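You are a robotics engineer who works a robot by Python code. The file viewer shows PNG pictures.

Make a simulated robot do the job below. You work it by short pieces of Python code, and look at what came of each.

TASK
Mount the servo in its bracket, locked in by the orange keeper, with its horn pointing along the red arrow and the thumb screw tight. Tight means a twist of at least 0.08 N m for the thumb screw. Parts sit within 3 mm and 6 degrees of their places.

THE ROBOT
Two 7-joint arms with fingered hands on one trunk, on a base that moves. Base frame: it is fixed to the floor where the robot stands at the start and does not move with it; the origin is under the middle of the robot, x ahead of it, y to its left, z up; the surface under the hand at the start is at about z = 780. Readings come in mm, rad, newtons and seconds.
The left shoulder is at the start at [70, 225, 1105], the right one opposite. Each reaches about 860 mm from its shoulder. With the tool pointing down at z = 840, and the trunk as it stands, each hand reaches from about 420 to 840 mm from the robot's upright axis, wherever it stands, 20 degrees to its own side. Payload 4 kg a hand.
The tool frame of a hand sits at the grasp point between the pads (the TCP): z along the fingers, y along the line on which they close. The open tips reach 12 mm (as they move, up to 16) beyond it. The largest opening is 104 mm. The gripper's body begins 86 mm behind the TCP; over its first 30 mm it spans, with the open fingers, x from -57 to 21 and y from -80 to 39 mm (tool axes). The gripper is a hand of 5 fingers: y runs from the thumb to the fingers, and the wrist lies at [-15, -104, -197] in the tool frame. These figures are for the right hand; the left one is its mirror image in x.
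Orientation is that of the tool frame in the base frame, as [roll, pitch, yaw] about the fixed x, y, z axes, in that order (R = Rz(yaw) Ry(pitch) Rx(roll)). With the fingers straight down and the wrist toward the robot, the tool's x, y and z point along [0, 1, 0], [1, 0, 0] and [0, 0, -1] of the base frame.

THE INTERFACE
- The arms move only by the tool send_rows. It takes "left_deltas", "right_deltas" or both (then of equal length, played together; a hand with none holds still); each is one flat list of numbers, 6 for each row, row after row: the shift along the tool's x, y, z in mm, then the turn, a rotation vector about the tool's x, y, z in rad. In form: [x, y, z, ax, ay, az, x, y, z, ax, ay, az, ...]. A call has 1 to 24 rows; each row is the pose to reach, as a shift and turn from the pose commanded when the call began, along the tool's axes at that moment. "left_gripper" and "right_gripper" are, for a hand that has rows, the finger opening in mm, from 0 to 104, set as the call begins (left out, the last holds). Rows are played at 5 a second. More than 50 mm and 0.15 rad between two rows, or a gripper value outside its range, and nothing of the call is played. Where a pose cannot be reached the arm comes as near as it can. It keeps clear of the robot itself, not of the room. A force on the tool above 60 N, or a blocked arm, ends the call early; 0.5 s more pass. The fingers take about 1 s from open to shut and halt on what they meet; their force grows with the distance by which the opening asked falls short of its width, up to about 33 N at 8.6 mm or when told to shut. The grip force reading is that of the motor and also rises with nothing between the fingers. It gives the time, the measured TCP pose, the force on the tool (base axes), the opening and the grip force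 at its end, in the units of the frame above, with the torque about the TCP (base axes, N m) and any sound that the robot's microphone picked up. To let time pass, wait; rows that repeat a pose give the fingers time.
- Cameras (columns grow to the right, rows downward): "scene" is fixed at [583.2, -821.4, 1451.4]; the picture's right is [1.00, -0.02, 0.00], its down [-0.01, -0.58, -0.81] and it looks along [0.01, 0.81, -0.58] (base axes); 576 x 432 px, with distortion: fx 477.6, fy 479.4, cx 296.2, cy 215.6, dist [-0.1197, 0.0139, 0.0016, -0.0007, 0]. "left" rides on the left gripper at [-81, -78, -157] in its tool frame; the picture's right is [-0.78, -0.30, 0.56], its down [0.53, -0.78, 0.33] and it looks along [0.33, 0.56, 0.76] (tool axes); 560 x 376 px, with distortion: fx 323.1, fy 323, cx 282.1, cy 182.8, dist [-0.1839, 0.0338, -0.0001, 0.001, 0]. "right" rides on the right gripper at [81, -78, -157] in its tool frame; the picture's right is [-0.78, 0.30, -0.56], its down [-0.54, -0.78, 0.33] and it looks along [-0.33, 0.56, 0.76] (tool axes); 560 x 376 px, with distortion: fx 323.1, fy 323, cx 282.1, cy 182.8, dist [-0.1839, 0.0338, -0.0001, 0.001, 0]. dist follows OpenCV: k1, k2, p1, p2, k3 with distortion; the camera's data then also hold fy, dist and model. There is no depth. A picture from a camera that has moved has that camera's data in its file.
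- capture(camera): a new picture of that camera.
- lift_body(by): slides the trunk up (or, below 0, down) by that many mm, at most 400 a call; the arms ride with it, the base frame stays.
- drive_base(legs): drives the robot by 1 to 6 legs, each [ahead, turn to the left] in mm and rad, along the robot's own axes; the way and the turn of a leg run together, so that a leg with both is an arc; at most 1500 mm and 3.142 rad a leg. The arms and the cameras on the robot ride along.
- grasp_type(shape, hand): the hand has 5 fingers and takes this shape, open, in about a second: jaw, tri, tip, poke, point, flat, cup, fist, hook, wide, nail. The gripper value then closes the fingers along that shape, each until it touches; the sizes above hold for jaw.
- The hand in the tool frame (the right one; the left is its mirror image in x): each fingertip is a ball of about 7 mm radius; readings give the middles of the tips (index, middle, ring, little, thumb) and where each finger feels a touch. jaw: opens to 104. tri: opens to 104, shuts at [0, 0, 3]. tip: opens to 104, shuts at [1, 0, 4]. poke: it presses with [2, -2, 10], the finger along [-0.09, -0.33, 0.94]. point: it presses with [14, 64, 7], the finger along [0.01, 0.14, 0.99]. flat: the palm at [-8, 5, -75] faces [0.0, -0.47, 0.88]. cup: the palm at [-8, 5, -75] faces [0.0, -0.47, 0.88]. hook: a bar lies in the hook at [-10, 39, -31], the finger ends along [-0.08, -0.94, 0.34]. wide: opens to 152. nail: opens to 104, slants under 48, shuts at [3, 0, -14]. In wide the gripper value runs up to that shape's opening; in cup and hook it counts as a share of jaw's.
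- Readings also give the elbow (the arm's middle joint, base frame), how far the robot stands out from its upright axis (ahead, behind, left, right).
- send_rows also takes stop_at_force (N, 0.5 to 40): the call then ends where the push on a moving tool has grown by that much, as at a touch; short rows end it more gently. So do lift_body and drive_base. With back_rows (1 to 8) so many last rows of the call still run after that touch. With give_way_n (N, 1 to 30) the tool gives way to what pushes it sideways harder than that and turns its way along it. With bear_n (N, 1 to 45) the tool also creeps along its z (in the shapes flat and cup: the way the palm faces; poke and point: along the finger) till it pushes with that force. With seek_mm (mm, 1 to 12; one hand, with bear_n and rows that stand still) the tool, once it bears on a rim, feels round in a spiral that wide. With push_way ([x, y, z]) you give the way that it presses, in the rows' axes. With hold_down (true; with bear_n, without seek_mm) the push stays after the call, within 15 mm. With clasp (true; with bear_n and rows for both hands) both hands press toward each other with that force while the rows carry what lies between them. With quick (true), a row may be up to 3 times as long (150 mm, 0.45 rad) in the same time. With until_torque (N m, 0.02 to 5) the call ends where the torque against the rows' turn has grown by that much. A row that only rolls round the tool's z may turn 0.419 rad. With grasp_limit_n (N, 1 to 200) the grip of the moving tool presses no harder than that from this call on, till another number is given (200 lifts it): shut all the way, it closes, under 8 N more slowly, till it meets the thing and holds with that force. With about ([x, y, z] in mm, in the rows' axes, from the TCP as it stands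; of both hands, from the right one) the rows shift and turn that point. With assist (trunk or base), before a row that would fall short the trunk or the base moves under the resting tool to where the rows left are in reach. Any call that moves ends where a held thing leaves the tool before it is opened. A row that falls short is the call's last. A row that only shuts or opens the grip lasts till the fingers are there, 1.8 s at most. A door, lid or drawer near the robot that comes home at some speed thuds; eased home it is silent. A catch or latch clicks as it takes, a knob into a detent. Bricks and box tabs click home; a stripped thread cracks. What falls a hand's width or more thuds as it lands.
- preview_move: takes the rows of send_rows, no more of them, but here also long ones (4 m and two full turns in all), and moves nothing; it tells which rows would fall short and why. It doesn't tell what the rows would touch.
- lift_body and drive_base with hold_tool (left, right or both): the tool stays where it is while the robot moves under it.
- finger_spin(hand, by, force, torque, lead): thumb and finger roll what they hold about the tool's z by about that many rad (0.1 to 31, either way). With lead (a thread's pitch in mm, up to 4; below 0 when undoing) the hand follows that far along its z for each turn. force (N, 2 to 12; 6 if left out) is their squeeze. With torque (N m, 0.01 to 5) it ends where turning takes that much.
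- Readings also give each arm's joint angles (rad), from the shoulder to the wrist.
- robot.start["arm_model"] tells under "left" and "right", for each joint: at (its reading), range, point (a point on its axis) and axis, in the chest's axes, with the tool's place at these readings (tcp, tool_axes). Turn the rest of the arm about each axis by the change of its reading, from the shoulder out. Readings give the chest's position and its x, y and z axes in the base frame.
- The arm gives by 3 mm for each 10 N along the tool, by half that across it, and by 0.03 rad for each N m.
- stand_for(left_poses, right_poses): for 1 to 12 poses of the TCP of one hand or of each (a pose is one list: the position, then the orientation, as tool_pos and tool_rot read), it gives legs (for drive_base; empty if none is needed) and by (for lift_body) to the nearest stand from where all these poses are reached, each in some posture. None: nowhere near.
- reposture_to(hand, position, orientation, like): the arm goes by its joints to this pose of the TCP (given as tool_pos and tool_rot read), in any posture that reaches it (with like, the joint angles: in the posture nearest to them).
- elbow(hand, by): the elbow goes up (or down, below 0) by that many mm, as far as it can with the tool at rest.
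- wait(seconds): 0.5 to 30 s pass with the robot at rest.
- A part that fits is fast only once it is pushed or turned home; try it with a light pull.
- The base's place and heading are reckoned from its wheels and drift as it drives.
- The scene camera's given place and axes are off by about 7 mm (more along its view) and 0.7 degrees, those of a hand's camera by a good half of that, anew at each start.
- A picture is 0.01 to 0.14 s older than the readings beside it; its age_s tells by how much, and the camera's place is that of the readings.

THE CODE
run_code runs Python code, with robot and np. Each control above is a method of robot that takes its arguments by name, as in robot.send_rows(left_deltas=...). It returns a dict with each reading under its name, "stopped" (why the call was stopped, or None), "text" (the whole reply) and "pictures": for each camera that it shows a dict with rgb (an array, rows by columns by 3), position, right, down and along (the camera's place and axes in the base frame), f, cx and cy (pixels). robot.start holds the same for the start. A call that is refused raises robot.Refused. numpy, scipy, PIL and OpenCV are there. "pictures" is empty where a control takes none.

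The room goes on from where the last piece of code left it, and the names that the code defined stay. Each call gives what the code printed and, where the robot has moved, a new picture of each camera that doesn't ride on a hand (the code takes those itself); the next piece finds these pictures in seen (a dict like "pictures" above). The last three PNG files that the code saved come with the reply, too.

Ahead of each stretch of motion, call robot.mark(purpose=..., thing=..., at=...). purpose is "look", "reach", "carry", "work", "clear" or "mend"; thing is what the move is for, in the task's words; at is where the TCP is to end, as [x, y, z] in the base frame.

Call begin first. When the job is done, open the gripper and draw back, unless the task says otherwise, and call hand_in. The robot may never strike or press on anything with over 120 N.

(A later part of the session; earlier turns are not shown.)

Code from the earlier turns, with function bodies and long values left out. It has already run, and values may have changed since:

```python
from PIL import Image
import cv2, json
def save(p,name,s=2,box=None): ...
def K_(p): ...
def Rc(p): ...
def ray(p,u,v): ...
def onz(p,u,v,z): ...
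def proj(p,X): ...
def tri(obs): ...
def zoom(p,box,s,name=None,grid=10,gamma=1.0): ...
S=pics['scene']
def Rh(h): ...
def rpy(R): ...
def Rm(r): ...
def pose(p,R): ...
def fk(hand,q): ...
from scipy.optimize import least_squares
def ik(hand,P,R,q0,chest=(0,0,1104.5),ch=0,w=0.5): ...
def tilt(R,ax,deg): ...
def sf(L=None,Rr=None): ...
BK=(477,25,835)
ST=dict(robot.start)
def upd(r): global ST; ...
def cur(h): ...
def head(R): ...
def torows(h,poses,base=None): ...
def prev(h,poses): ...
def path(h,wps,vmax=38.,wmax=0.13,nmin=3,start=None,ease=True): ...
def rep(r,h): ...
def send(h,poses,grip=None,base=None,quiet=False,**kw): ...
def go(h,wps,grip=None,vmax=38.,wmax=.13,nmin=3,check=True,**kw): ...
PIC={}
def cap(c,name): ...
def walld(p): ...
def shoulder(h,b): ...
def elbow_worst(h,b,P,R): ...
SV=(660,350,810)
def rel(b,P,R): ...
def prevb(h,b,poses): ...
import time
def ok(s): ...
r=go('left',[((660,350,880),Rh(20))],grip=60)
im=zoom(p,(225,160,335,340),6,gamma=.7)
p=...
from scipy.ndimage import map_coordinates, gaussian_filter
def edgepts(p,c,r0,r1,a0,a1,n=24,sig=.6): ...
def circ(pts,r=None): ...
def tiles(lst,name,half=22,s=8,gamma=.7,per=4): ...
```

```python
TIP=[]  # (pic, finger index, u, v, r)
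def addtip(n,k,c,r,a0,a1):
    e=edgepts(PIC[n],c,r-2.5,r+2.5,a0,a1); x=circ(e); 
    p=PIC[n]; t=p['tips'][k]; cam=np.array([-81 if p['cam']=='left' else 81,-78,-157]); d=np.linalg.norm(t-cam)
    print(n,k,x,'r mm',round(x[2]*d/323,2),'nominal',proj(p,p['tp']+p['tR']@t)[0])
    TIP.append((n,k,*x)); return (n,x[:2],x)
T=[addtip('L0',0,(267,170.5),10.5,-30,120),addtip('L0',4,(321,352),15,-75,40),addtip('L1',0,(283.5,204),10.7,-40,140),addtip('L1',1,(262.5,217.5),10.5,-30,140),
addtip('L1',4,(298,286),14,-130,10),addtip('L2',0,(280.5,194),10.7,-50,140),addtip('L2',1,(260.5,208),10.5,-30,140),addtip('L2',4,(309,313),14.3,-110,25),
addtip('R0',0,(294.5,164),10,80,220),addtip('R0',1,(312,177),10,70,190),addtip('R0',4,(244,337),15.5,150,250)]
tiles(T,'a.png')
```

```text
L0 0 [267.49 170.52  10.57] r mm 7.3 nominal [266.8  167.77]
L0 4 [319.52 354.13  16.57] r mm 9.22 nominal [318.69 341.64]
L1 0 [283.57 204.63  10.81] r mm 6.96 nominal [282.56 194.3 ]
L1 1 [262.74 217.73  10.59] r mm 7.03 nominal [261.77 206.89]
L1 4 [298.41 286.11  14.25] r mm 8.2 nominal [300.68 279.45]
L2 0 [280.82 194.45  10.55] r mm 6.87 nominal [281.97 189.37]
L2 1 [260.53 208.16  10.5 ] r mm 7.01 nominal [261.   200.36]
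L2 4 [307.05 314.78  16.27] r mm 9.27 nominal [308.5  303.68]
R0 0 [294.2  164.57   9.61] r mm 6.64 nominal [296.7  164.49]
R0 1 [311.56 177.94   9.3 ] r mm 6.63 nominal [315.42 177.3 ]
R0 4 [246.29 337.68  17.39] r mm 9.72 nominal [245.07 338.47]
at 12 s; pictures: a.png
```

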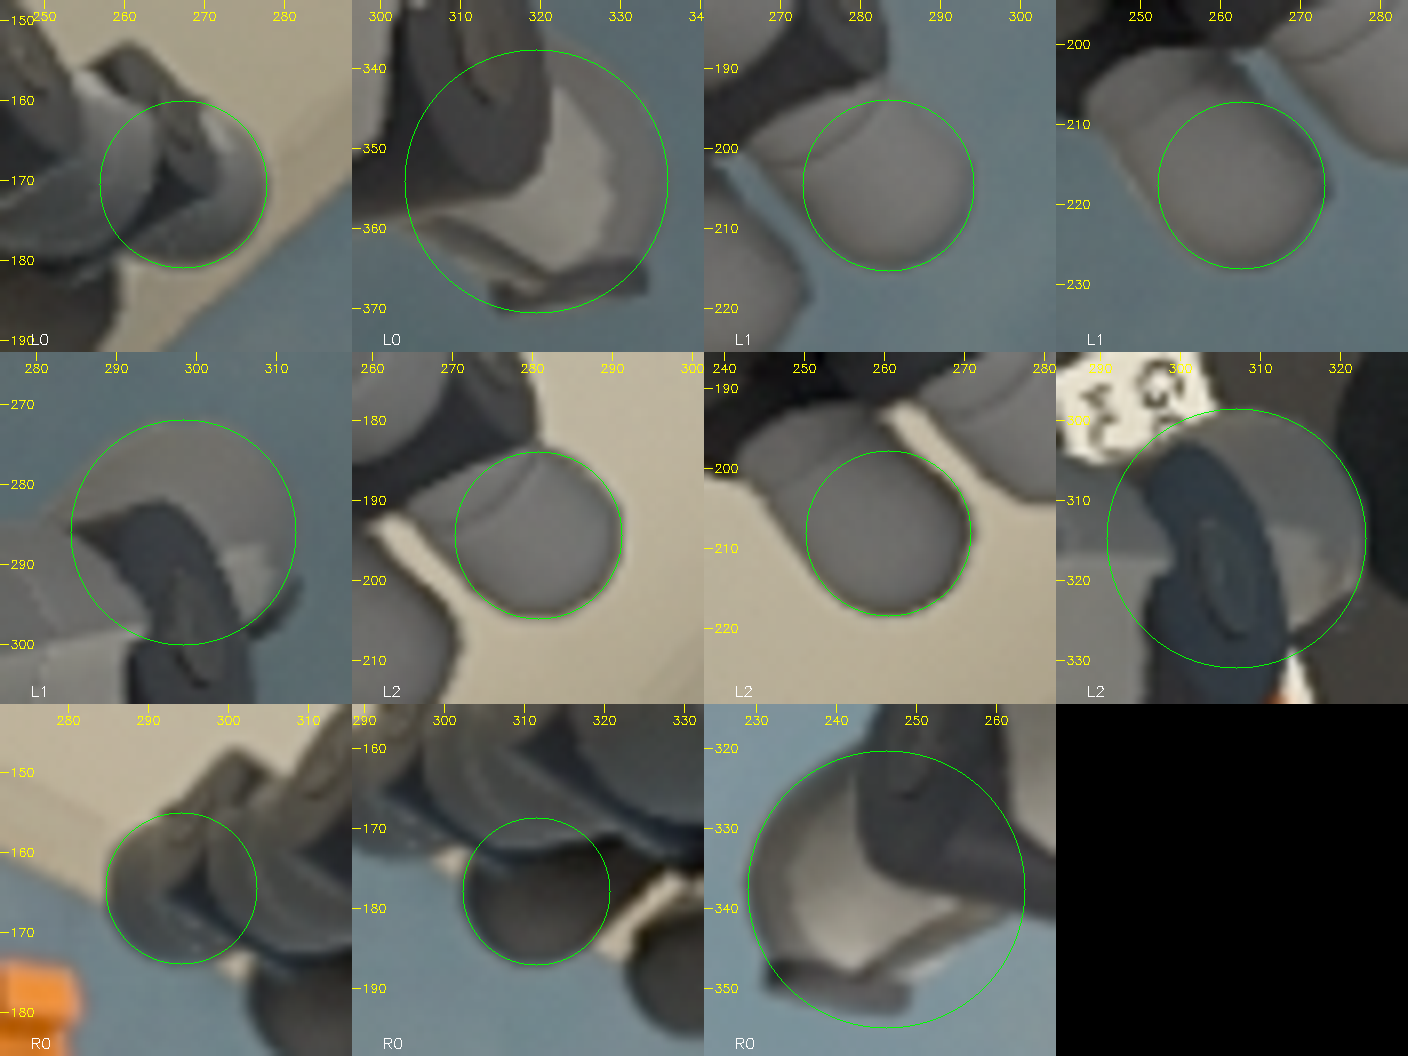

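```python
r=robot.capture(camera='left'); print([k for k in r.keys()]); print(r['pictures']['left']['position'],PIC['L3']['position'])
def blob(n,c,rad=4,dark=True,ch=None):
    I=PIC[n]['rgb'].astype(float); I=I.mean(2) if ch is None else I@np.array(ch,float)
    c=np.array(c,float)
    for it in range(4):
        u0,v0=int(round(c[0])),int(round(c[1])); k=int(rad+2)
        vv,uu=np.mgrid[max(v0-k,0):min(v0+k+1,I.shape[0]),max(u0-k,0):min(u0+k+1,I.shape[1])]; d=np.hypot(uu-c[0],vv-c[1]); W=I[vv,uu]
        bg=np.median(W[(d>rad-.5)&(d<rad+1.2)]); w=(bg-W) if dark else (W-bg)
        w=np.clip(w-0.25*w[d<=rad].max(),0,None)*(d<=rad)
        c=np.array([(w*uu).sum(),(w*vv).sum()])/w.sum()
    return c
OBS=[]
def ob(n,name,c,s=.5): OBS.append((n,name,float(c[0]),float(c[1]),s))
T=[]
for n,name,c,rad in [('S0','b1',(219.5,225.4),2.3),('S0','b2',(260,222.2),2.3),('S0','b3',(266.5,265.2),2.3),('S0','b4',(221,269.3),2.3),('L0','b2',(528.5,228.2),3.3),('L1','b2',(550.5,235.5),3.3),('L2','b3',(508.5,364.7),3.5),('R0','b3',(67.2,299),3.5),('R0','b4',(42,369.5),3.5)]:
    x=blob(n,c,rad); ob(n,name,x,.35); T.append((n,x,np.r_[x,rad]))
for n,c,rad in [('S0',(336.3,193.3),6),('L0',(430,135),13),('L1',(447,130),14),('R0',(10,117),14)]:
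    pass
tiles(T,'a.png',half=10,s=12,per=5)
tiles([('L0',(313,232)),('L1',(316,231)),('S0',(322,158)),('S0',(449,351)),('R0',(273,190)),('L2',(469,89)),('R2',(86,127))],'b.png',half=24,s=8,gamma=.6)
tiles([('S0',(349,195)),('L0',(423,120)),('L1',(440,114)),('R0',(32,103))],'c.png',half=32,s=6,gamma=1)
```

```text
['stopped', 'text', 'taken', 'pictures']
[ 613.2  248.  1038.7] [ 613.2  248.  1038.7]
at 12 s; pictures: a.png, b.png, c.png
```

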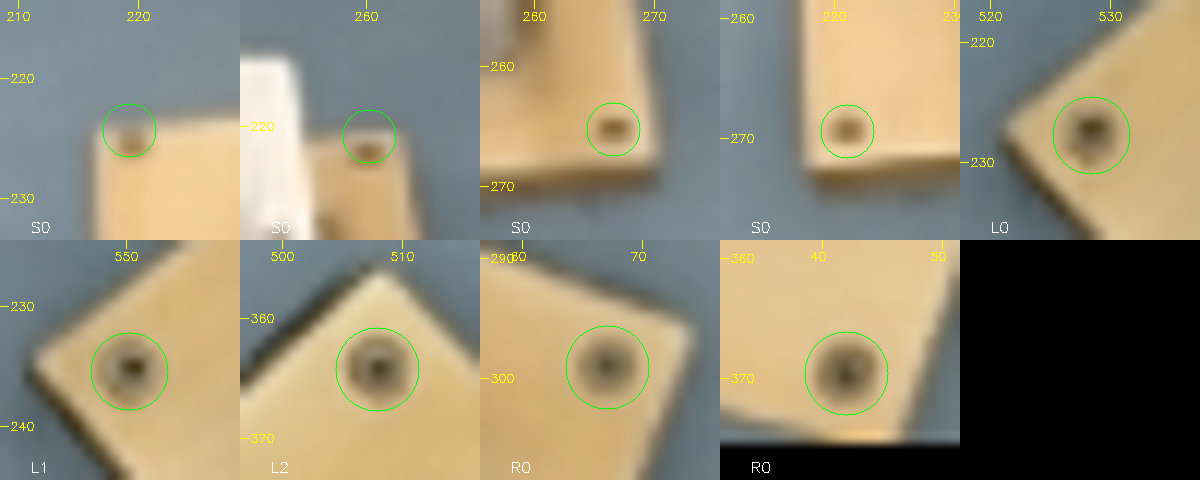

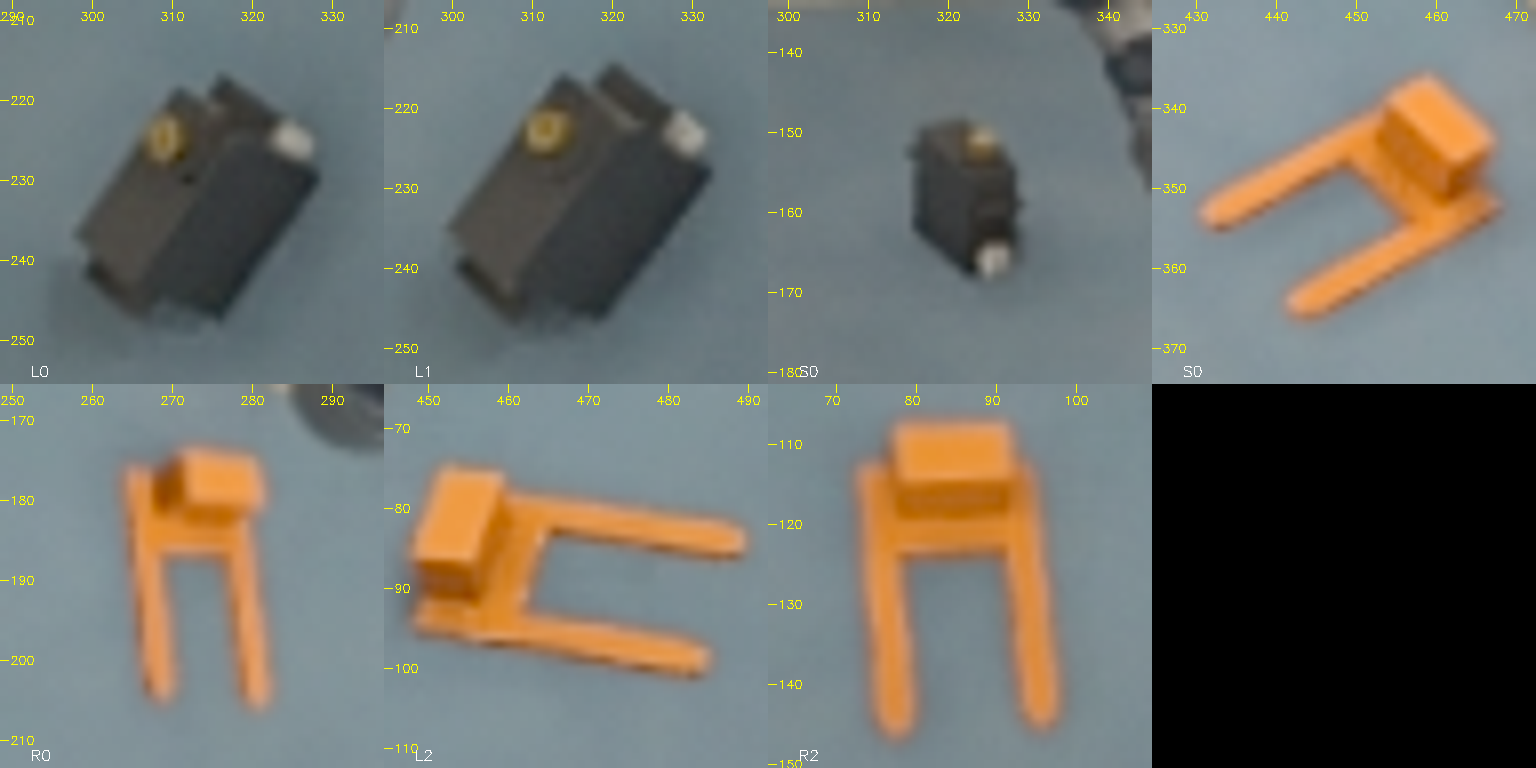

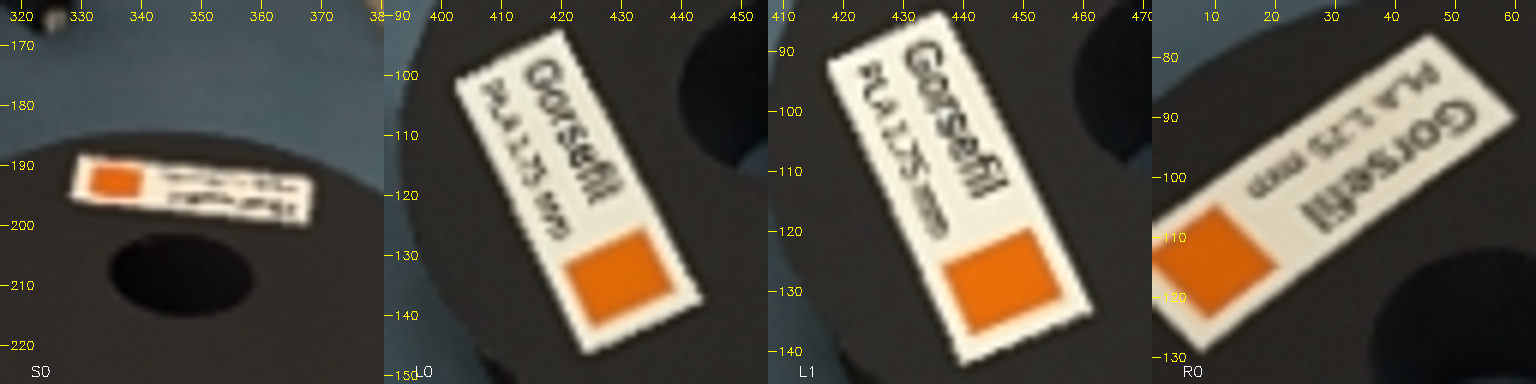

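```python
NOM={'left':(np.array([-81.3,-78.2,-157.5]),np.array([[-0.7763,-0.2964,0.5564],[0.5348,-0.7766,0.3324],[0.3337,0.5558,0.7614]]).T)}
u_,_,v_=np.linalg.svd(NOM['left'][1]); NOM['left']=(NOM['left'][0],u_@v_)
Mx=np.diag([-1,1,1.]); NOM['right']=(Mx@NOM['left'][0],Mx@NOM['left'][1]@Mx)
STAND={'S0':0,'L0':0,'R0':0,'L1':0,'S2':0,'L2':1,'R2':1,'L3':1}
PAR={}; PRI={}
def par(n,v,s=None): PAR[n]=np.array(v,float).ravel(); PRI[n]=(PAR[n].copy(),None if s is None else np.array(s,float)*np.ones(PAR[n].shape))
par('cam_left',np.zeros(6),[2.7]*3+[.005]*3);par('cam_right',np.zeros(6),[2.7]*3+[.005]*3);par('cam_scene',np.zeros(6),[5,5,9]+[.009]*3)
par('st1',np.zeros(3),[12,12,.03]); par('zt',[780],3)
RV=lambda v:cv2.Rodrigues(np.array(v,float))[0]
def Rz_(a): c,s=np.cos(a),np.sin(a); return np.array([[c,-s,0],[s,c,0],[0,0,1.]])
STC={1:np.array([99,-186,0.])}
def o2w(P,k,X,R=None):
    if k==0: return (X,R) if R is not None else X
    d=P['st%d'%k]; Z=Rz_(d[2]); Y=Z@(np.array(X,float)-STC[k])+STC[k]+[d[0],d[1],0]
    return (Y,Z@R) if R is not None else Y
def w2o(P,k,X,R=None):
    if k==0: return (X,R) if R is not None else X
    d=P['st%d'%k]; Z=Rz_(d[2]); Y=Z.T@(np.array(X,float)-STC[k]-[d[0],d[1],0])+STC[k]
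    return (Y,Z.T@R) if R is not None else Y
def toolpose(n):
    """tool pose in odometry frame: mean of the reading and of what the camera's data imply"""
    p=PIC[n]
    if 'tpm' not in p:
        t,R=NOM[p['cam']]; u,_,v=np.linalg.svd(Rc(p)@R.T+p['tR']); Rt=u@v
        p['tpm']=((p['tp']+(p['position']-Rt@t))/2,Rt)
    return p['tpm']
def camtool(P,c):
    t,R=NOM[c]; d=P['cam_'+c]; return t+R@d[:3],R@RV(d[3:])
def toolw(P,n):
    tp,tR=toolpose(n); e=P.get('e_'+n)
    if e is not None: tp=tp+e[:3]; tR=RV(e[3:])@tR
    return o2w(P,STAND[n],tp,tR)
def campose(P,n):
    p=PIC[n]
    if p['cam']=='scene':
        d=P['cam_scene']; return p['position']+Rc(p)@d[:3],Rc(p)@RV(d[3:])
    tp,tR=toolw(P,n); t,R=camtool(P,p['cam']); return tp+tR@t,tR@R
def pj(p,Y):
    Y=np.atleast_2d(Y); x=Y[:,0]/Y[:,2];y=Y[:,1]/Y[:,2];k1,k2,p1,p2,_=p['dist'];r2=x*x+y*y;f=1+k1*r2+k2*r2*r2
    return np.c_[p['f']*(x*f+2*p1*x*y+p2*(r2+2*x*x))+p['cx'],p['fy']*(y*f+p1*(r2+2*y*y)+2*p2*x*y)+p['cy']]
def projw(n,X,P=None):
    o,R=campose(P or PAR,n); return pj(PIC[n],(np.atleast_2d(X)-o)@R)
def cal(n):
    """picture dict with calibrated pose, in the world frame"""
    q=dict(PIC[n]); o,R=campose(PAR,n); q['position']=o;q['right'],q['down'],q['along']=R.T; return q
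def servo_pt(P,k):
    L,W,H,hf,Lf,xs,hs=P['svd']
    return np.array({'A':(-L/2,W/2,H),'B':(L/2,W/2,H),'C':(L/2,-W/2,H),'D':(-L/2,-W/2,H),'fA':(-Lf/2,W/2,hf),'fB':(Lf/2,W/2,hf),'fC':(Lf/2,-W/2,hf),'fD':(-Lf/2,-W/2,hf),'fDl':(-Lf/2,-W/2,hf-2.5),'bA':(-L/2,W/2,0),'bB':(L/2,W/2,0),'bC':(L/2,-W/2,0),'bD':(-L/2,-W/2,0),'S':(xs,0,hs)}[k])
def keeper_pt(P,k):
    a,b,hk,lt,yt=P['kpd']
    return np.array({'FR':(a/2,-b/2,hk),'FL':(a/2,b/2,hk),'BR':(-a/2,-b/2,hk),'BL':(-a/2,b/2,hk),'TR':(lt,-yt,2),'TL':(lt,yt,2)}[k])
MODEL={}
def flat(pname,fn): return lambda P,k,n:np.array([P[pname][0],P[pname][1],P['zt'][0]])+Rz_(P[pname][2])@fn(P,k)
MODEL['sv']=flat('sv',servo_pt); MODEL['kp']=flat('kp',keeper_pt)
def board_pt(P,k):
    w,l,h=P['bdd']; return np.array({'b1':(-w/2,l/2,h),'b2':(w/2,l/2,h),'b3':(w/2,-l/2,h),'b4':(-w/2,-l/2,h)}[k])
MODEL['bd']=flat('bd',board_pt)
def point(P,name,n):
    if '.' in name: m,k=name.split('.'); return MODEL[m](P,k,n)
    return P[name]
def residuals(P,detail=False):
    out=[];cp={};det=[]
    for n,name,u,v,s in OBS:
        if n not in cp: cp[n]=campose(P,n)
        o,R=cp[n]; e=pj(PIC[n],(point(P,name,n)-o)@R)[0]-[u,v]; out.append(e/s); det.append((n,name,e))
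    for n,k,u,v,r in TIP:
        p=PIC[n]; t,R=camtool(P,p['cam']); e=pj(p,(p['tips'][k]-t)@R)[0]-[u,v]; out.append(e/(2. if k==4 else 1.2)); det.append((n,'tip%d'%k,e))
    for k,(m,s) in PRI.items():
        if s is not None: out.append((P[k]-m)/s)
    for f in EXTRA: out.append(np.atleast_1d(f(P)))
    return det if detail else np.concatenate(out)
EXTRA=[]
def solve(show=(),free=None,thr=1.2):
    for n in {o[0] for o in OBS}:
        if PIC[n]['cam']!='scene' and 'e_'+n not in PAR: par('e_'+n,np.zeros(6),[.4]*3+[.0012]*3)
    keys=[k for k in PAR if free is None or k in free]; sz=np.cumsum([0]+[len(PAR[k]) for k in keys])
    def un(x):
        P=dict(PAR); P.update({k:x[sz[i]:sz[i+1]] for i,k in enumerate(keys)}); return P
    s=least_squares(lambda x:residuals(un(x)),np.concatenate([PAR[k] for k in keys]),x_scale='jac',loss='soft_l1',f_scale=2,max_nfev=25)
    PAR.update(un(s.x)); sd=np.sqrt(np.diag(np.linalg.pinv(s.jac.T@s.jac,rcond=1e-14)))
    print('cost',round(s.cost,1),'n',len(s.fun),len(s.x))
    for i,k in enumerate(keys):
        if k in show: print(k,PAR[k].round(4).tolist(),'+-',sd[sz[i]:sz[i+1]].round(3).tolist())
    print([(n,m,e.round(1).tolist()) for n,m,e in residuals(PAR,True) if np.abs(e).max()>thr])
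TIP=[t for t in TIP if t[0]!='L1']
OBS=[(n,'bd.'+m,u,v,s) for n,m,u,v,s in OBS if not(n=='S0' and m in('b1','b2'))]
ob('S0','bd.b1',(219.4,225.5));ob('S0','bd.b2',(260.1,222.2))
par('bd',[470,0,.11]);par('bdd',[96,156,8],[10,10,2])
par('sv',[655,345,np.radians(-68)]);par('svd',[40,20,37,28,54,10,43],[1.5,1,4,4,3,2,5])
par('kp',[870,-290,np.radians(207)]);par('kpd',[12,20,18,55,13],[4,4,4,10,4])
for name,d in {'q1':dict(S0=(368.6,192.4),L0=(402,101),L1=(417,91.7),R0=(45.7,76)),'q2':dict(S0=(368,200.2),L0=(420,92),L1=(436,82.3),R0=(60.3,89.8)),'q3':dict(S0=(328,195.9),L0=(443.8,137.6),L1=(461.7,133.4),R0=(7.8,129.2)),'q4':dict(S0=(329.5,188.2),L0=(424.2,146.7),L1=(439.7,142.6))}.items():
    par(name,onz(S,*d['S0'],845))
    for n,c in d.items(): ob(n,name,c,.5)
EXTRA.append(lambda P:np.array([P['q1'][2]-P['q2'][2],P['q1'][2]-P['q3'][2],P['q1'][2]-P['q4'][2]])/.2)
for n,d in {'S0':dict(FR=(453.3,339.6),BR=(458.8,335.7),BL=(467.4,344),FL=(462.2,347),TR=(430.8,353.8),TL=(441.5,365.3)),
 'R2':dict(BR=(77.3,107.5),BL=(91.6,107.3),FR=(77.5,114.7),FL=(92.4,114.4),TR=(77.6,146.3),TL=(95.8,145.3)),
 'L2':dict(BL=(452,74.5),FL=(459.5,75.5),FR=(455.5,86.5),BR=(447.8,86),TL=(489.5,84.3),TR=(485,99.3)),
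 'R0':dict(BR=(271.5,173.5),BL=(280.5,174.2),FR=(272.3,182),FL=(281.8,182.5),TR=(268.7,205.3),TL=(281,206))}.items():
    for k,c in d.items(): ob(n,'kp.'+k,c,.6)
for n,d in {'L3':dict(A=(313.5,266.5),B=(355,236.2),fB=(369,233.8),fA=(313.8,274),fDl=(325,294.5),bD=(347.5,291.5),bC=(385.8,265.3),S=(347.2,252.7)),
 'L0':dict(A=(297.7,236.8),B=(311,218.3),fB=(316.3,216.5),bD=(315.8,247.8),bC=(328.4,229.8),S=(308.9,224.7)),
 'L1':dict(A=(299,235.2),B=(314,215.6),fB=(320.2,214.2),bD=(318.3,246.8),bC=(332.6,228),S=(311.5,222.6)),
 'S0':dict(S=(324.2,150.6),bD=(315.5,162.3),bC=(322.7,168.6))}.items():
    for k,c in d.items(): ob(n,'sv.'+k,c,.5 if n!='S0' else .8)
t0=time.time(); solve(['cam_left','cam_right','cam_scene','st1','zt','bd','bdd','sv','svd','kp','kpd','q1']); print(time.time()-t0)
print(w2o(PAR,1,np.r_[PAR['sv'][:2],780]),np.degrees(PAR['sv'][2]-PAR['st1'][2]))
```

```text
cost 33.1 n 234 94
cam_left [0.9507, -2.9781, 5.9375, 0.0071, -0.002, -0.0042] +- [0.702, 0.786, 1.314, 0.003, 0.003, 0.002]
cam_right [0.5784, 0.1996, -4.3758, -0.0004, 0.0002, 0.0043] +- [0.899, 1.024, 1.276, 0.004, 0.003, 0.003]
cam_scene [-1.3101, 5.9919, 2.3641, -0.0056, -0.0024, -0.0105] +- [3.768, 3.211, 2.946, 0.003, 0.003, 0.004]
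st1 [8.7409, 4.5652, 0.0044] +- [1.193, 2.106, 0.003]
zt [779.0423] +- [1.857]
bd [474.2413, -18.0808, 0.1446] +- [1.309, 1.078, 0.005]
bdd [92.941, 150.3363, 10.0878] +- [0.594, 0.803, 1.417]
sv [667.1451, 349.1622, -1.1064] +- [1.512, 1.144, 0.007]
svd [38.9553, 18.5747, 40.2753, 28.5114, 53.9696, 10.1712, 47.7587] +- [0.409, 0.415, 0.932, 0.915, 0.582, 0.377, 0.945]
kp [875.2905, -294.1809, 3.6384] +- [2.121, 1.823, 0.01]
kpd [13.4062, 21.584, 18.2941, 51.5433, 13.8347] +- [0.603, 0.556, 0.936, 0.627, 0.38]
q1 [761.7363, 106.7486, 842.7417] +- [1.836, 1.132, 1.819]
[('R0', 'kp.FR', [-0.0, -1.6]), ('L0', 'tip0', [-0.5, 1.3]), ('L0', 'tip4', [0.5, -1.3]), ('L2', 'tip1', [-0.9, -1.7]), ('R0', 'tip1', [1.2, 0.1]), ('R0', 'tip4', [-2.0, -1.9])]
10.374810695648193
[660.71 342.16 780.  ] -63.64286203940396
at 12 s; pictures: none, as the robot has not moved
```

```python
robot.mark(purpose='reach',thing='servo',at=[660.7,342.2,816])
r=go('left',[((660.7,342.2,840),Rh(26.4))],grip=44,vmax=18)
p=cap('left','L4'); STAND['L4']=1
def overlay(n,box,s,segs=(),pts=(),name='a.png',gamma=.6):
    im=zoom(PIC[n],box,s,gamma=gamma)
    f=lambda q:(int(round((q[0]-box[0]+.5)*s)),int(round((q[1]-box[1]+.5)*s)))
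    for a,b in segs: q=projw(n,[a,b]); cv2.line(im,f(q[0]),f(q[1]),(0,255,0),1,cv2.LINE_AA)
    for a in pts: cv2.circle(im,f(projw(n,a)[0]),3,(255,0,255),-1)
    if name: Image.fromarray(im).save(name)
    return im
def tipsw(n):
    tp,tR=toolw(PAR,n); return [tp+tR@t for t in PIC[n]['tips'][[0,1,4]]]
overlay('L4',(235,180,385,330),7,pts=[point(PAR,'sv.'+k,'L4') for k in 'A B C D fA fB fC fDl bC bD S'.split()]+tipsw('L4'),gamma=.5);
```

```text
t=14.3 stop=None left p=[661.7 343.9 839.7] head=26.7 z=[ 0. -0. -1.] F=[-0.2, 0.4, -0.8] T=[0.02, -0.02, -0.02] w=42.9 gf=0.1
at 14 s; pictures: scene, a.png
```

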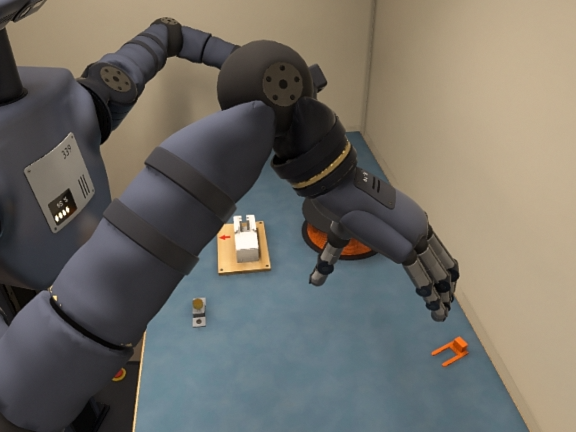

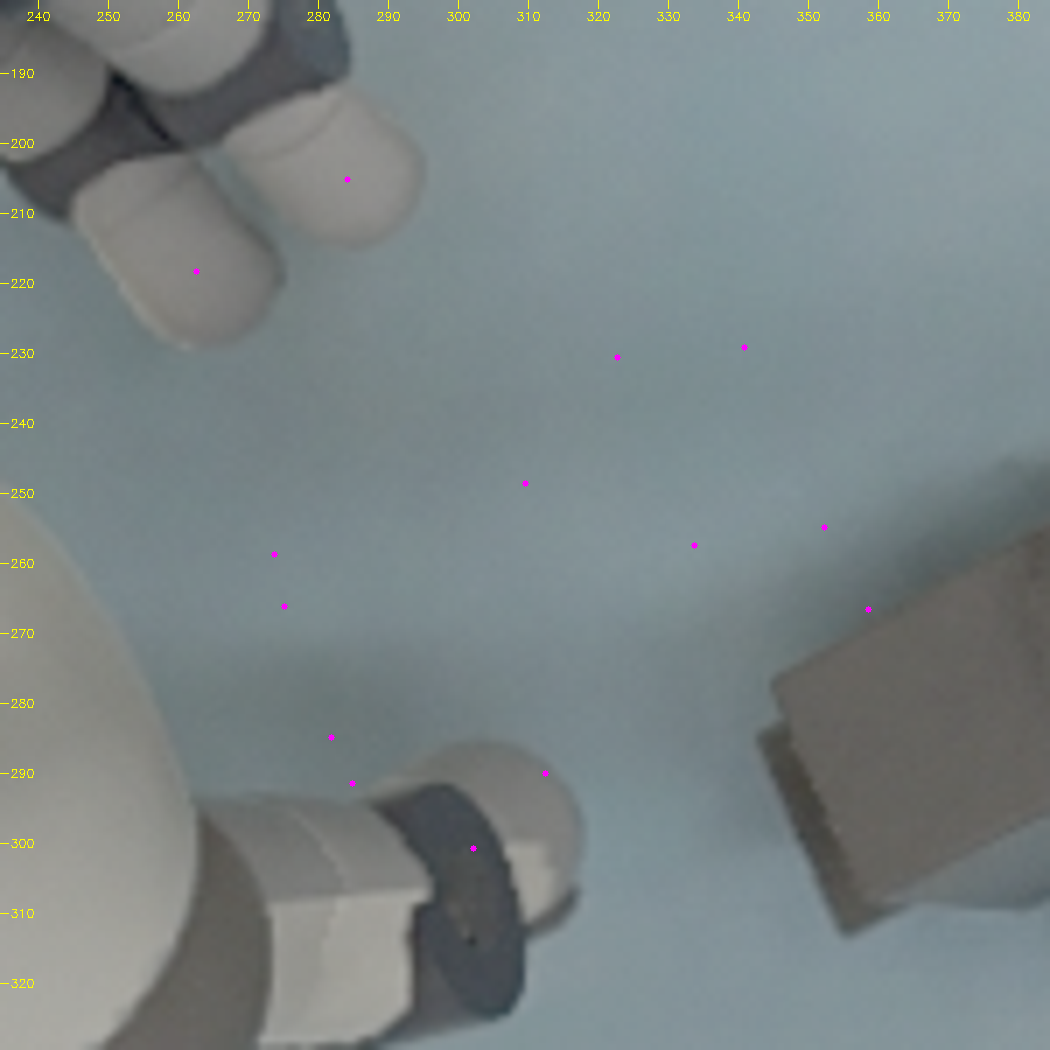

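```python
save(PIC['L4'],'a.png');save(PIC['L3'],'b.png')
print(ST['text'])
for n in ['L3','L4']: print({k:v for k,v in PIC[n].items() if k in('position','right','down','along','age_s','tp')})
```

```text
time_s: 14.3
left_tool_pos: [661.7, 343.9, 839.7]
left_tool_rot: [3.14, 0.004, 2.037]
left_contact_force: [-0.2, 0.4, -0.8]
left_torque: [0.02, -0.02, -0.02]
left_gripper_width: 42.9
left_gripper_force: 0.1
left_shape: tri
left_fingertips: [[-8.6, 28.9, 4.3], [8.6, 29.1, 3.7], [24.9, -7.2, -55.3], [36.2, -8.1, -60.5], [-0.1, -30.0, 2.3]]
left_joint angles: [0.826, 1.709, -1.148, 1.676, 1.091, -0.777, 0.955]
left_elbow: [264.2, 342.9, 1133.7]
right_tool_pos: [654.8, -488.2, 1113.5]
right_tool_rot: [3.14, 0.002, 1.365]
right_contact_force: [-0.6, 0.8, -0.7]
right_torque: [0.01, 0.0, 0.03]
right_gripper_width: 104.0
right_gripper_force: 0.2
right_shape: jaw
right_fingertips: [[6.0, 57.7, 3.3], [-11.5, 58.7, 3.7], [-28.2, 59.0, -0.9], [-43.3, 56.5, -18.5], [-0.5, -58.7, 2.9]]
right_joint angles: [1.625, 0.616, -1.005, 1.592, -2.047, 1.756, -2.349]
right_elbow: [358.2, -653.0, 1136.4]
left joints allow a turn about the tool's z of: [2.094, -2.618]
trunk travel left (down, up): [-606.0, 334.0]
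robot x, y, heading: [99.0, -185.7, -0.206]
stands out: [682.0, 270.0, 697.0, 482.0]
chest position: [99.8, -186.6, 1110.2]
chest axes: [[0.9789, -0.2044, -0.0001], [0.2044, 0.9789, -0.0002], [0.0002, 0.0001, 1.0]]
stops so far: 1
{'position': array([ 613.2,  248. , 1038.7]), 'right': array([-0.02, -0.83, -0.56]), 'down': array([-0.91,  0.24, -0.33]), 'along': array([ 0.41,  0.5 , -0.76]), 'age_s': 0.024, 'tp': array([659.9, 349.6, 880.6])}
{'position': array([627.4, 235.1, 996.3]), 'right': array([ 0.09, -0.83, -0.55]), 'down': array([-0.93,  0.13, -0.34]), 'along': array([ 0.35,  0.55, -0.76]), 'age_s': 0.044, 'tp': array([661.7, 343.9, 839.7])}
at 14 s; pictures: a.png, b.png
```

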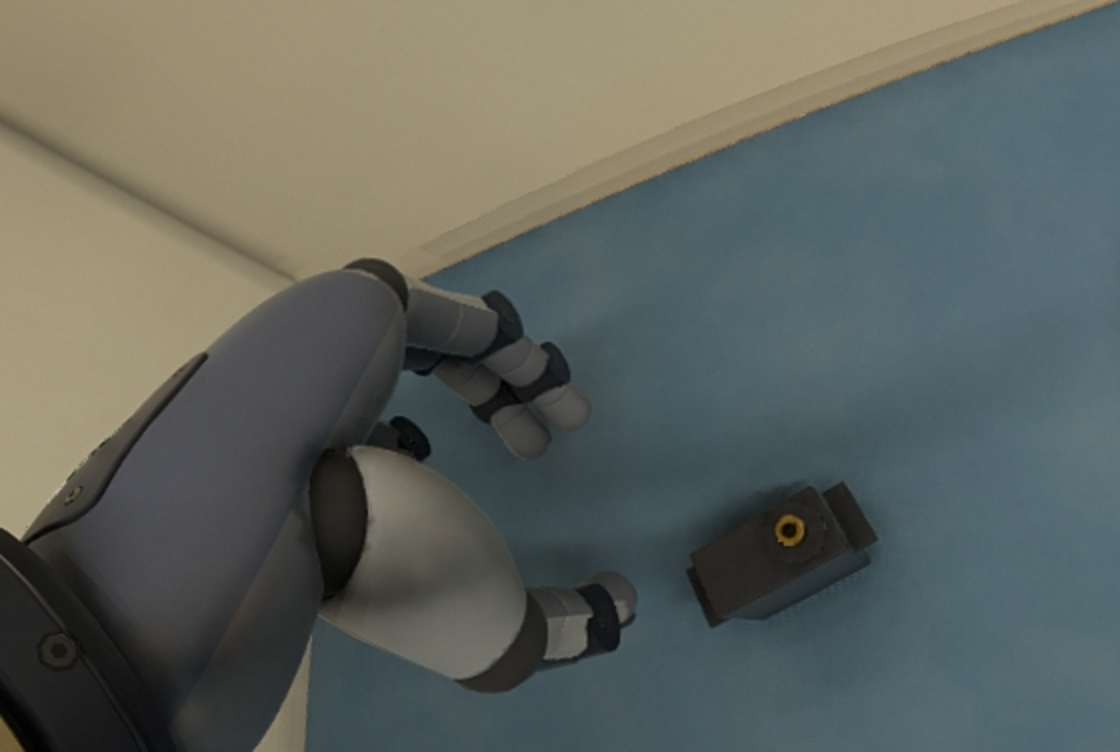

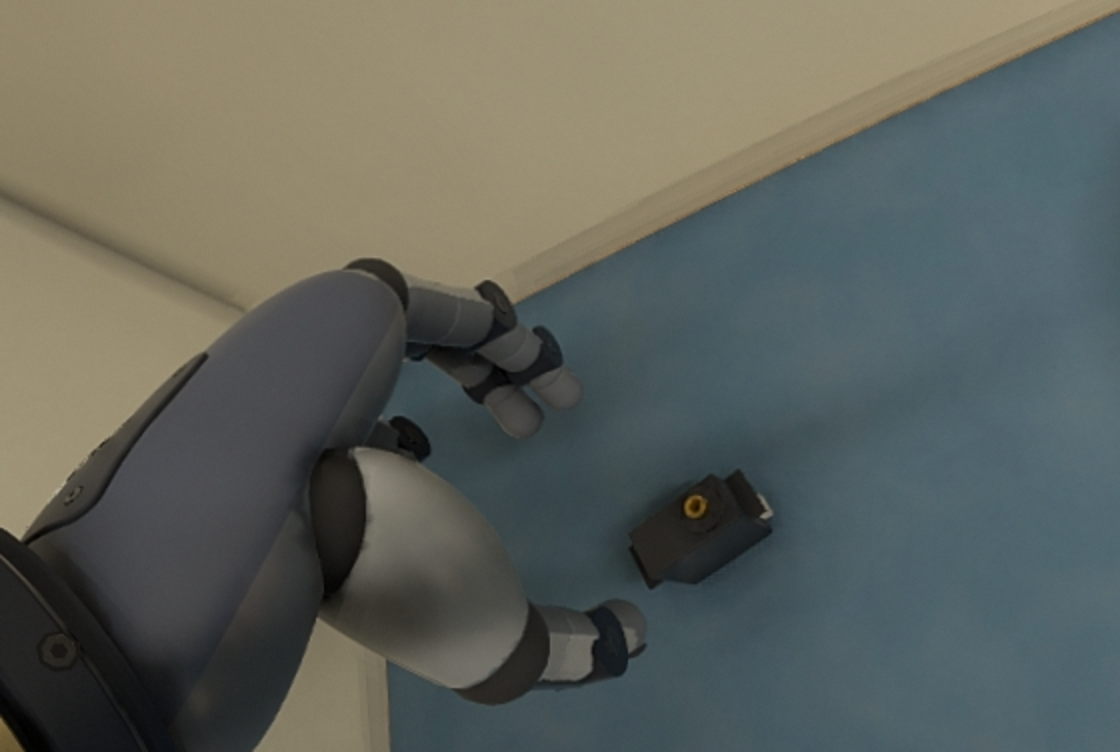

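```python
c3,c4=cal('L3'),cal('L4')
print('spline',onz(c3,347.2,252.7,826.8),onz(c4,394.5,264.8,826.8),tri([(c3,347.2,252.7),(c4,394.5,264.8)]))
print('far edge L3',[onz(c3,u,v,779).round() for u,v in[(260,150),(400,80),(559,6)]])
print('far edge L4',[onz(c4,u,v,779).round() for u,v in[(213,138),(400,58),(555,1)]])
print('end edge',[onz(c3,u,v,779).round() for u,v in[(193,332),(194,375)]],[onz(c4,u,v,779).round() for u,v in[(156,315),(153,375)]])
zoom(PIC['L4'],(335,230,445,320),10,'a.png',gamma=.5)
p=cap('left','L4b'); save(p,'b.png'); STAND['L4b']=1
```

```text
spline [671.73 340.04 826.8 ] [662.04 289.56 826.8 ] (array([ 614.01,  215.15, 1121.69]), [array([-14.4,  29.1]), array([ 12.6, -20.3])])
far edge L3 [array([814., 455., 779.]), array([837., 287., 779.]), array([859., 128., 779.])]
far edge L4 [array([807., 502., 779.]), array([838., 291., 779.]), array([856., 163., 779.])]
end edge [array([616., 545., 779.]), array([570., 541., 779.])] [array([610., 544., 779.]), array([550., 534., 779.])]
at 14 s; pictures: a.png, b.png
```

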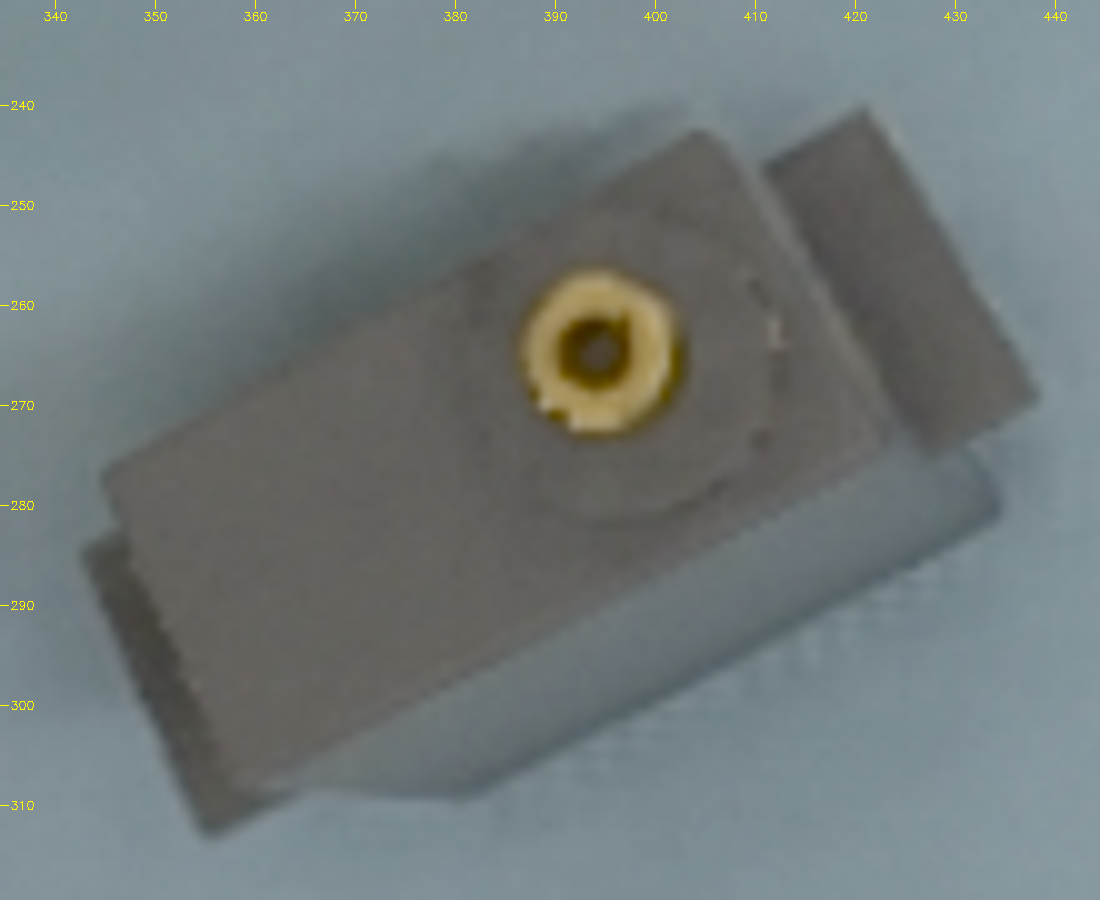

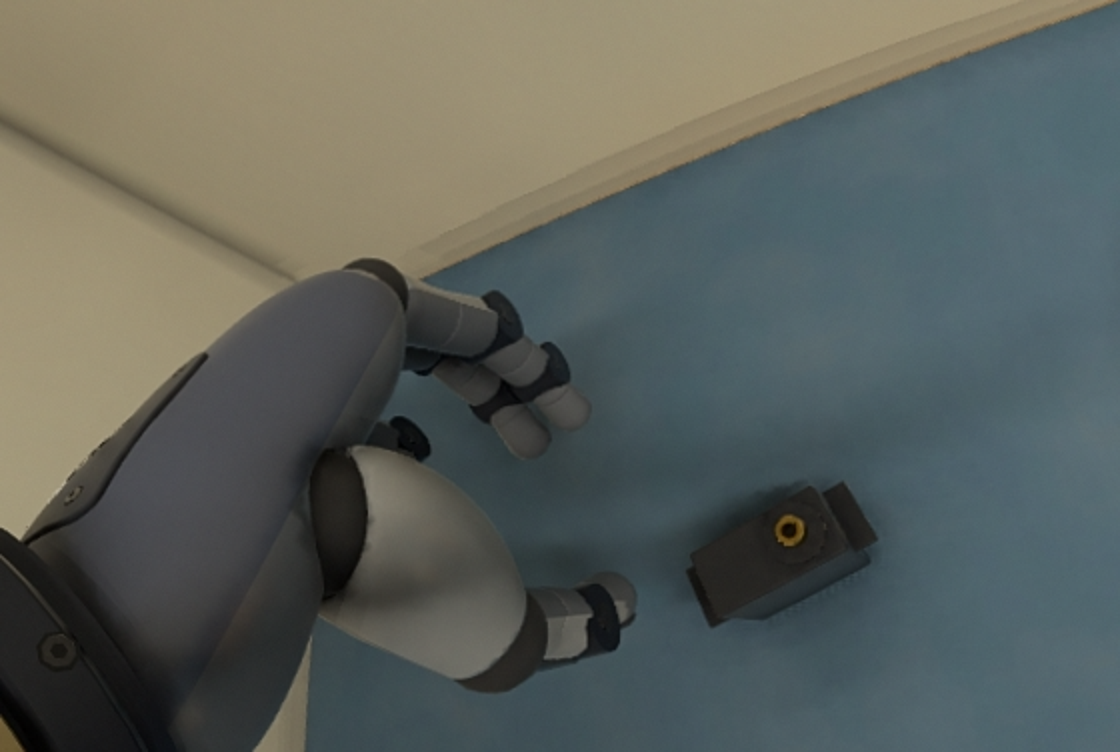

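```python
MODEL['sv2']=flat('sv2',servo_pt); par('sv2',[657,299,np.radians(-64)])
for k,c in dict(A=(344.4,277),B=(404.8,242),C=(423.3,273.5),fB=(421,239.7),fC=(438.7,269.3),fA=(342.3,284.8),fDl=(355.3,314),bD=(381,309.7),bC=(435,280.7),S=(394.3,264.7)).items(): ob('L4','sv2.'+k,c,.5)
addtip('L4',0,(284.5,204.5),10.7,-40,140);addtip('L4',1,(264,218.7),10.5,-30,140);addtip('L4',4,(303,300),14.5,-120,10)
solve(['cam_left','st1','zt','sv','sv2','svd'])
svp=w2o(PAR,1,np.r_[PAR['sv2'][:2],PAR['zt']]); svh=np.degrees(PAR['sv2'][2]-PAR['st1'][2]); print(svp,svh)
```

```text
L4 0 [285.61 204.75   9.77] r mm 6.25 nominal [282.34 196.69]
L4 1 [263.63 218.14  11.32] r mm 7.46 nominal [261.46 209.68]
L4 4 [303.56 299.81  14.62] r mm 8.38 nominal [299.73 288.24]
cost 38.4 n 266 103
cam_left [0.7314, -2.7693, 5.8363, 0.0076, -0.0024, -0.0045] +- [0.634, 0.67, 1.249, 0.003, 0.003, 0.002]
st1 [8.6178, 4.9761, 0.0037] +- [1.185, 2.069, 0.003]
zt [779.546] +- [1.752]
sv [667.215, 349.3163, -1.1078] +- [1.452, 1.113, 0.007]
svd [39.0524, 18.825, 40.2257, 28.6908, 53.7403, 10.1023, 47.7855] +- [0.332, 0.251, 0.706, 0.699, 0.461, 0.258, 0.83]
sv2 [657.2533, 298.6743, -1.0735] +- [1.283, 1.051, 0.006]
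[('R0', 'kp.FR', [0.0, -1.5]), ('L0', 'tip0', [-0.0, 1.2]), ('L0', 'tip4', [1.0, -1.5]), ('L2', 'tip1', [-0.4, -1.9]), ('L2', 'tip4', [1.5, -0.1]), ('R0', 'tip4', [-1.8, -2.0])]
[650.43 291.63 779.55] -61.72118028294401
at 14 s; pictures: none, as the robot has not moved
```

```python
robot.mark(purpose='reach',thing='servo',at=[650.4,291.6,817])
r=go('left',[((650.4,291.6,838),Rh(28.3))],vmax=20)
p=cap('left','L5'); STAND['L5']=1
overlay('L5',(235,180,385,330),7,pts=[point(PAR,'sv2.'+k,'L5') for k in 'A B C D fA fB fC fDl bC bD S'.split()]+tipsw('L5'),gamma=.5);
```

```text
t=15.8 stop=None left p=[649.8 290.9 839.1] head=28.2 z=[-0. -0. -1.] F=[0.6, 0.7, -0.6] T=[0.0, 0.01, -0.02] w=42.9 gf=0.0
at 16 s; pictures: scene, a.png
```

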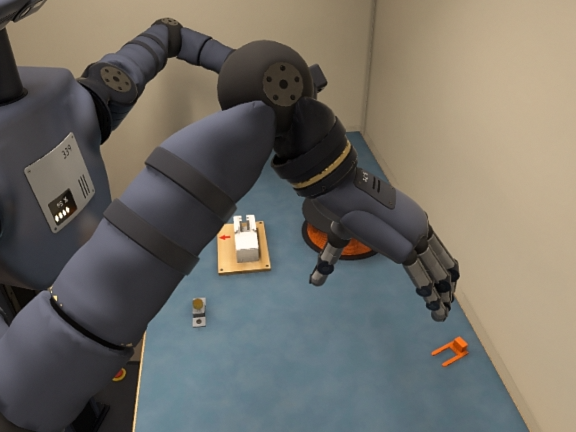

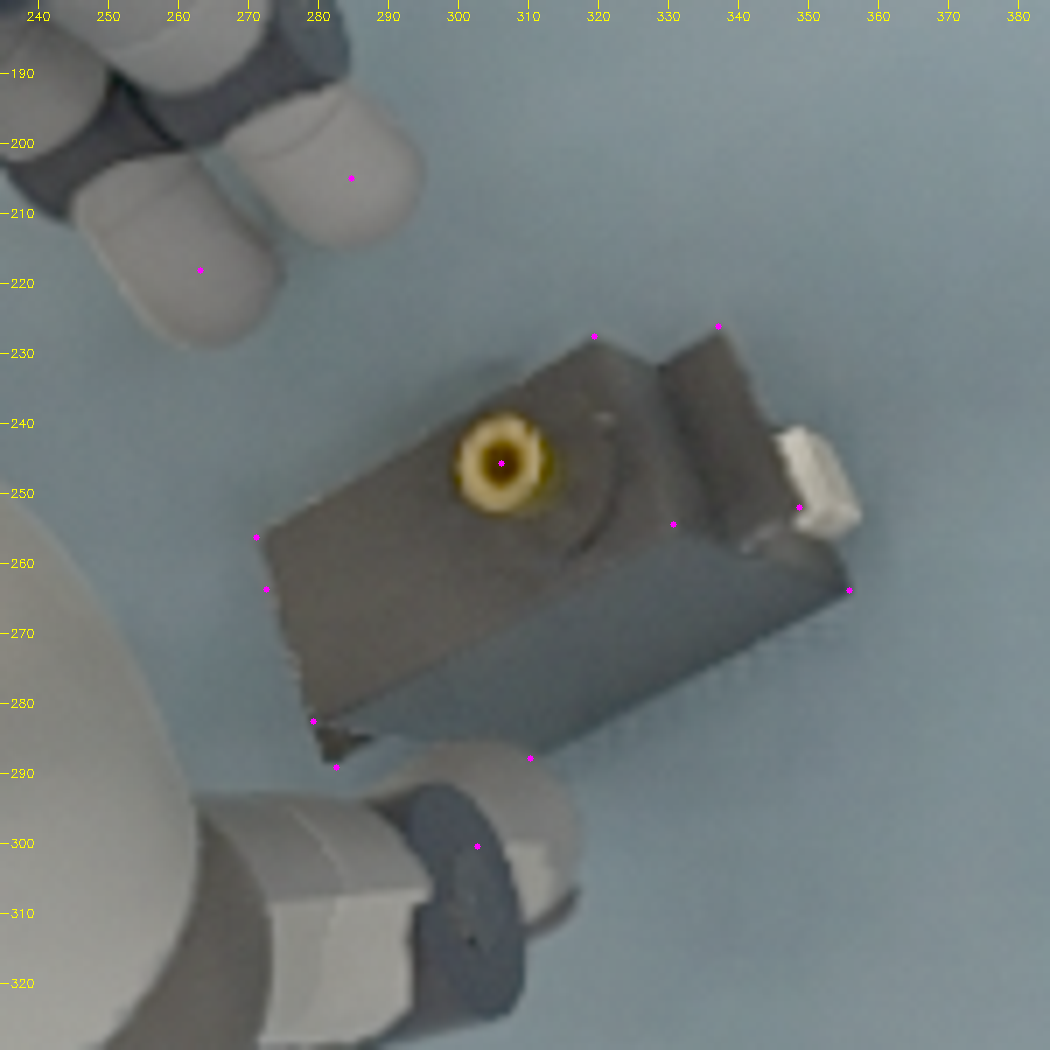

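```python
for k,c in dict(A=(271.3,256.2),B=(319.8,227.6),fB=(337.5,226.2),fDl=(281.5,289),bC=(356.2,264.2),S=(306.2,245.8)).items(): ob('L5','sv2.'+k,c,.5)
robot.mark(purpose='reach',thing='servo',at=[650.4,291.6,816])
r=go('left',[((650.4,291.6,816),Rh(28.3))],vmax=12)
r=send('left',[cur('left')],grip=0,grasp_limit_n=14)
print(r['text'])
p=cap('left','L6'); STAND['L6']=1
overlay('L6',(235,180,385,330),7,pts=[point(PAR,'sv2.'+k,'L6') for k in 'A B C D fA fB fC fDl bC bD S'.split()]+tipsw('L6'),gamma=.5);
```

```text
t=16.8 stop=None left p=[649.7 291.9 815.1] head=28.5 z=[ 0. -0. -1.] F=[0.5, 0.5, 0.2] T=[-0.01, 0.0, -0.03] w=42.9 gf=0.1
t=18.7 stop=None left p=[649.3 292.  815.1] head=28.5 z=[-0.  0. -1.] F=[-0.5, 0.3, -0.6] T=[-0.01, -0.01, -0.01] w=15.6 gf=14.1
    left_mean force: [0.27, -0.05, 0.22]
    left_touch: [[-8.7, 8.9, 4.6], [8.6, 8.9, 4.0], -, -, [-0.5, -10.0, 2.6]]
    right_mean force: [0.12, 0.18, -0.1]
time_s: 18.7
left_tool_pos: [649.3, 292.0, 815.1]
left_tool_rot: [-3.142, -0.001, 2.068]
left_contact_force: [-0.5, 0.3, -0.6]
left_mean force: [0.27, -0.05, 0.22]
left_torque: [-0.01, -0.01, -0.01]
left_gripper_width: 15.6
left_gripper_force: 14.1
left_shape: tri
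left_fingertips: [[-9.1, 12.3, 3.8], [9.0, 14.1, 3.9], [24.3, -8.5, -60.4], [34.5, -7.6, -66.2], [-0.2, -17.0, 1.8]]
left_touch: [[-8.7, 8.9, 4.6], [8.6, 8.9, 4.0], -, -, [-0.5, -10.0, 2.6]]
left_joint angles: [0.794, 1.672, -1.164, 1.829, 0.89, -0.866, 1.229]
left_elbow: [277.3, 342.7, 1127.2]
right_tool_pos: [654.8, -488.2, 1113.5]
right_tool_rot: [3.14, 0.002, 1.365]
right_contact_force: [0.4, 0.6, -0.8]
right_mean force: [0.12, 0.18, -0.1]
right_torque: [0.02, 0.04, 0.0]
right_gripper_width: 104.0
right_gripper_force: 0.1
right_shape: jaw
right_fingertips: [[6.0, 57.7, 3.3], [-11.5, 58.7, 3.7], [-28.2, 59.0, -0.9], [-43.3, 56.5, -18.5], [-0.5, -58.7, 2.9]]
right_joint angles: [1.625, 0.616, -1.005, 1.592, -2.047, 1.756, -2.349]
right_elbow: [358.2, -653.0, 1136.4]
left joints allow a turn about the tool's z of: [0.524, -2.443]
trunk travel left (down, up): [-606.0, 334.0]
robot x, y, heading: [99.0, -185.7, -0.206]
stands out: [682.0, 270.0, 643.0, 482.0]
chest position: [99.8, -186.6, 1110.1]
chest axes: [[0.9789, -0.2044, -0.0002], [0.2044, 0.9789, -0.0002], [0.0002, 0.0001, 1.0]]
stops so far: 1
at 19 s; pictures: scene, a.png
```

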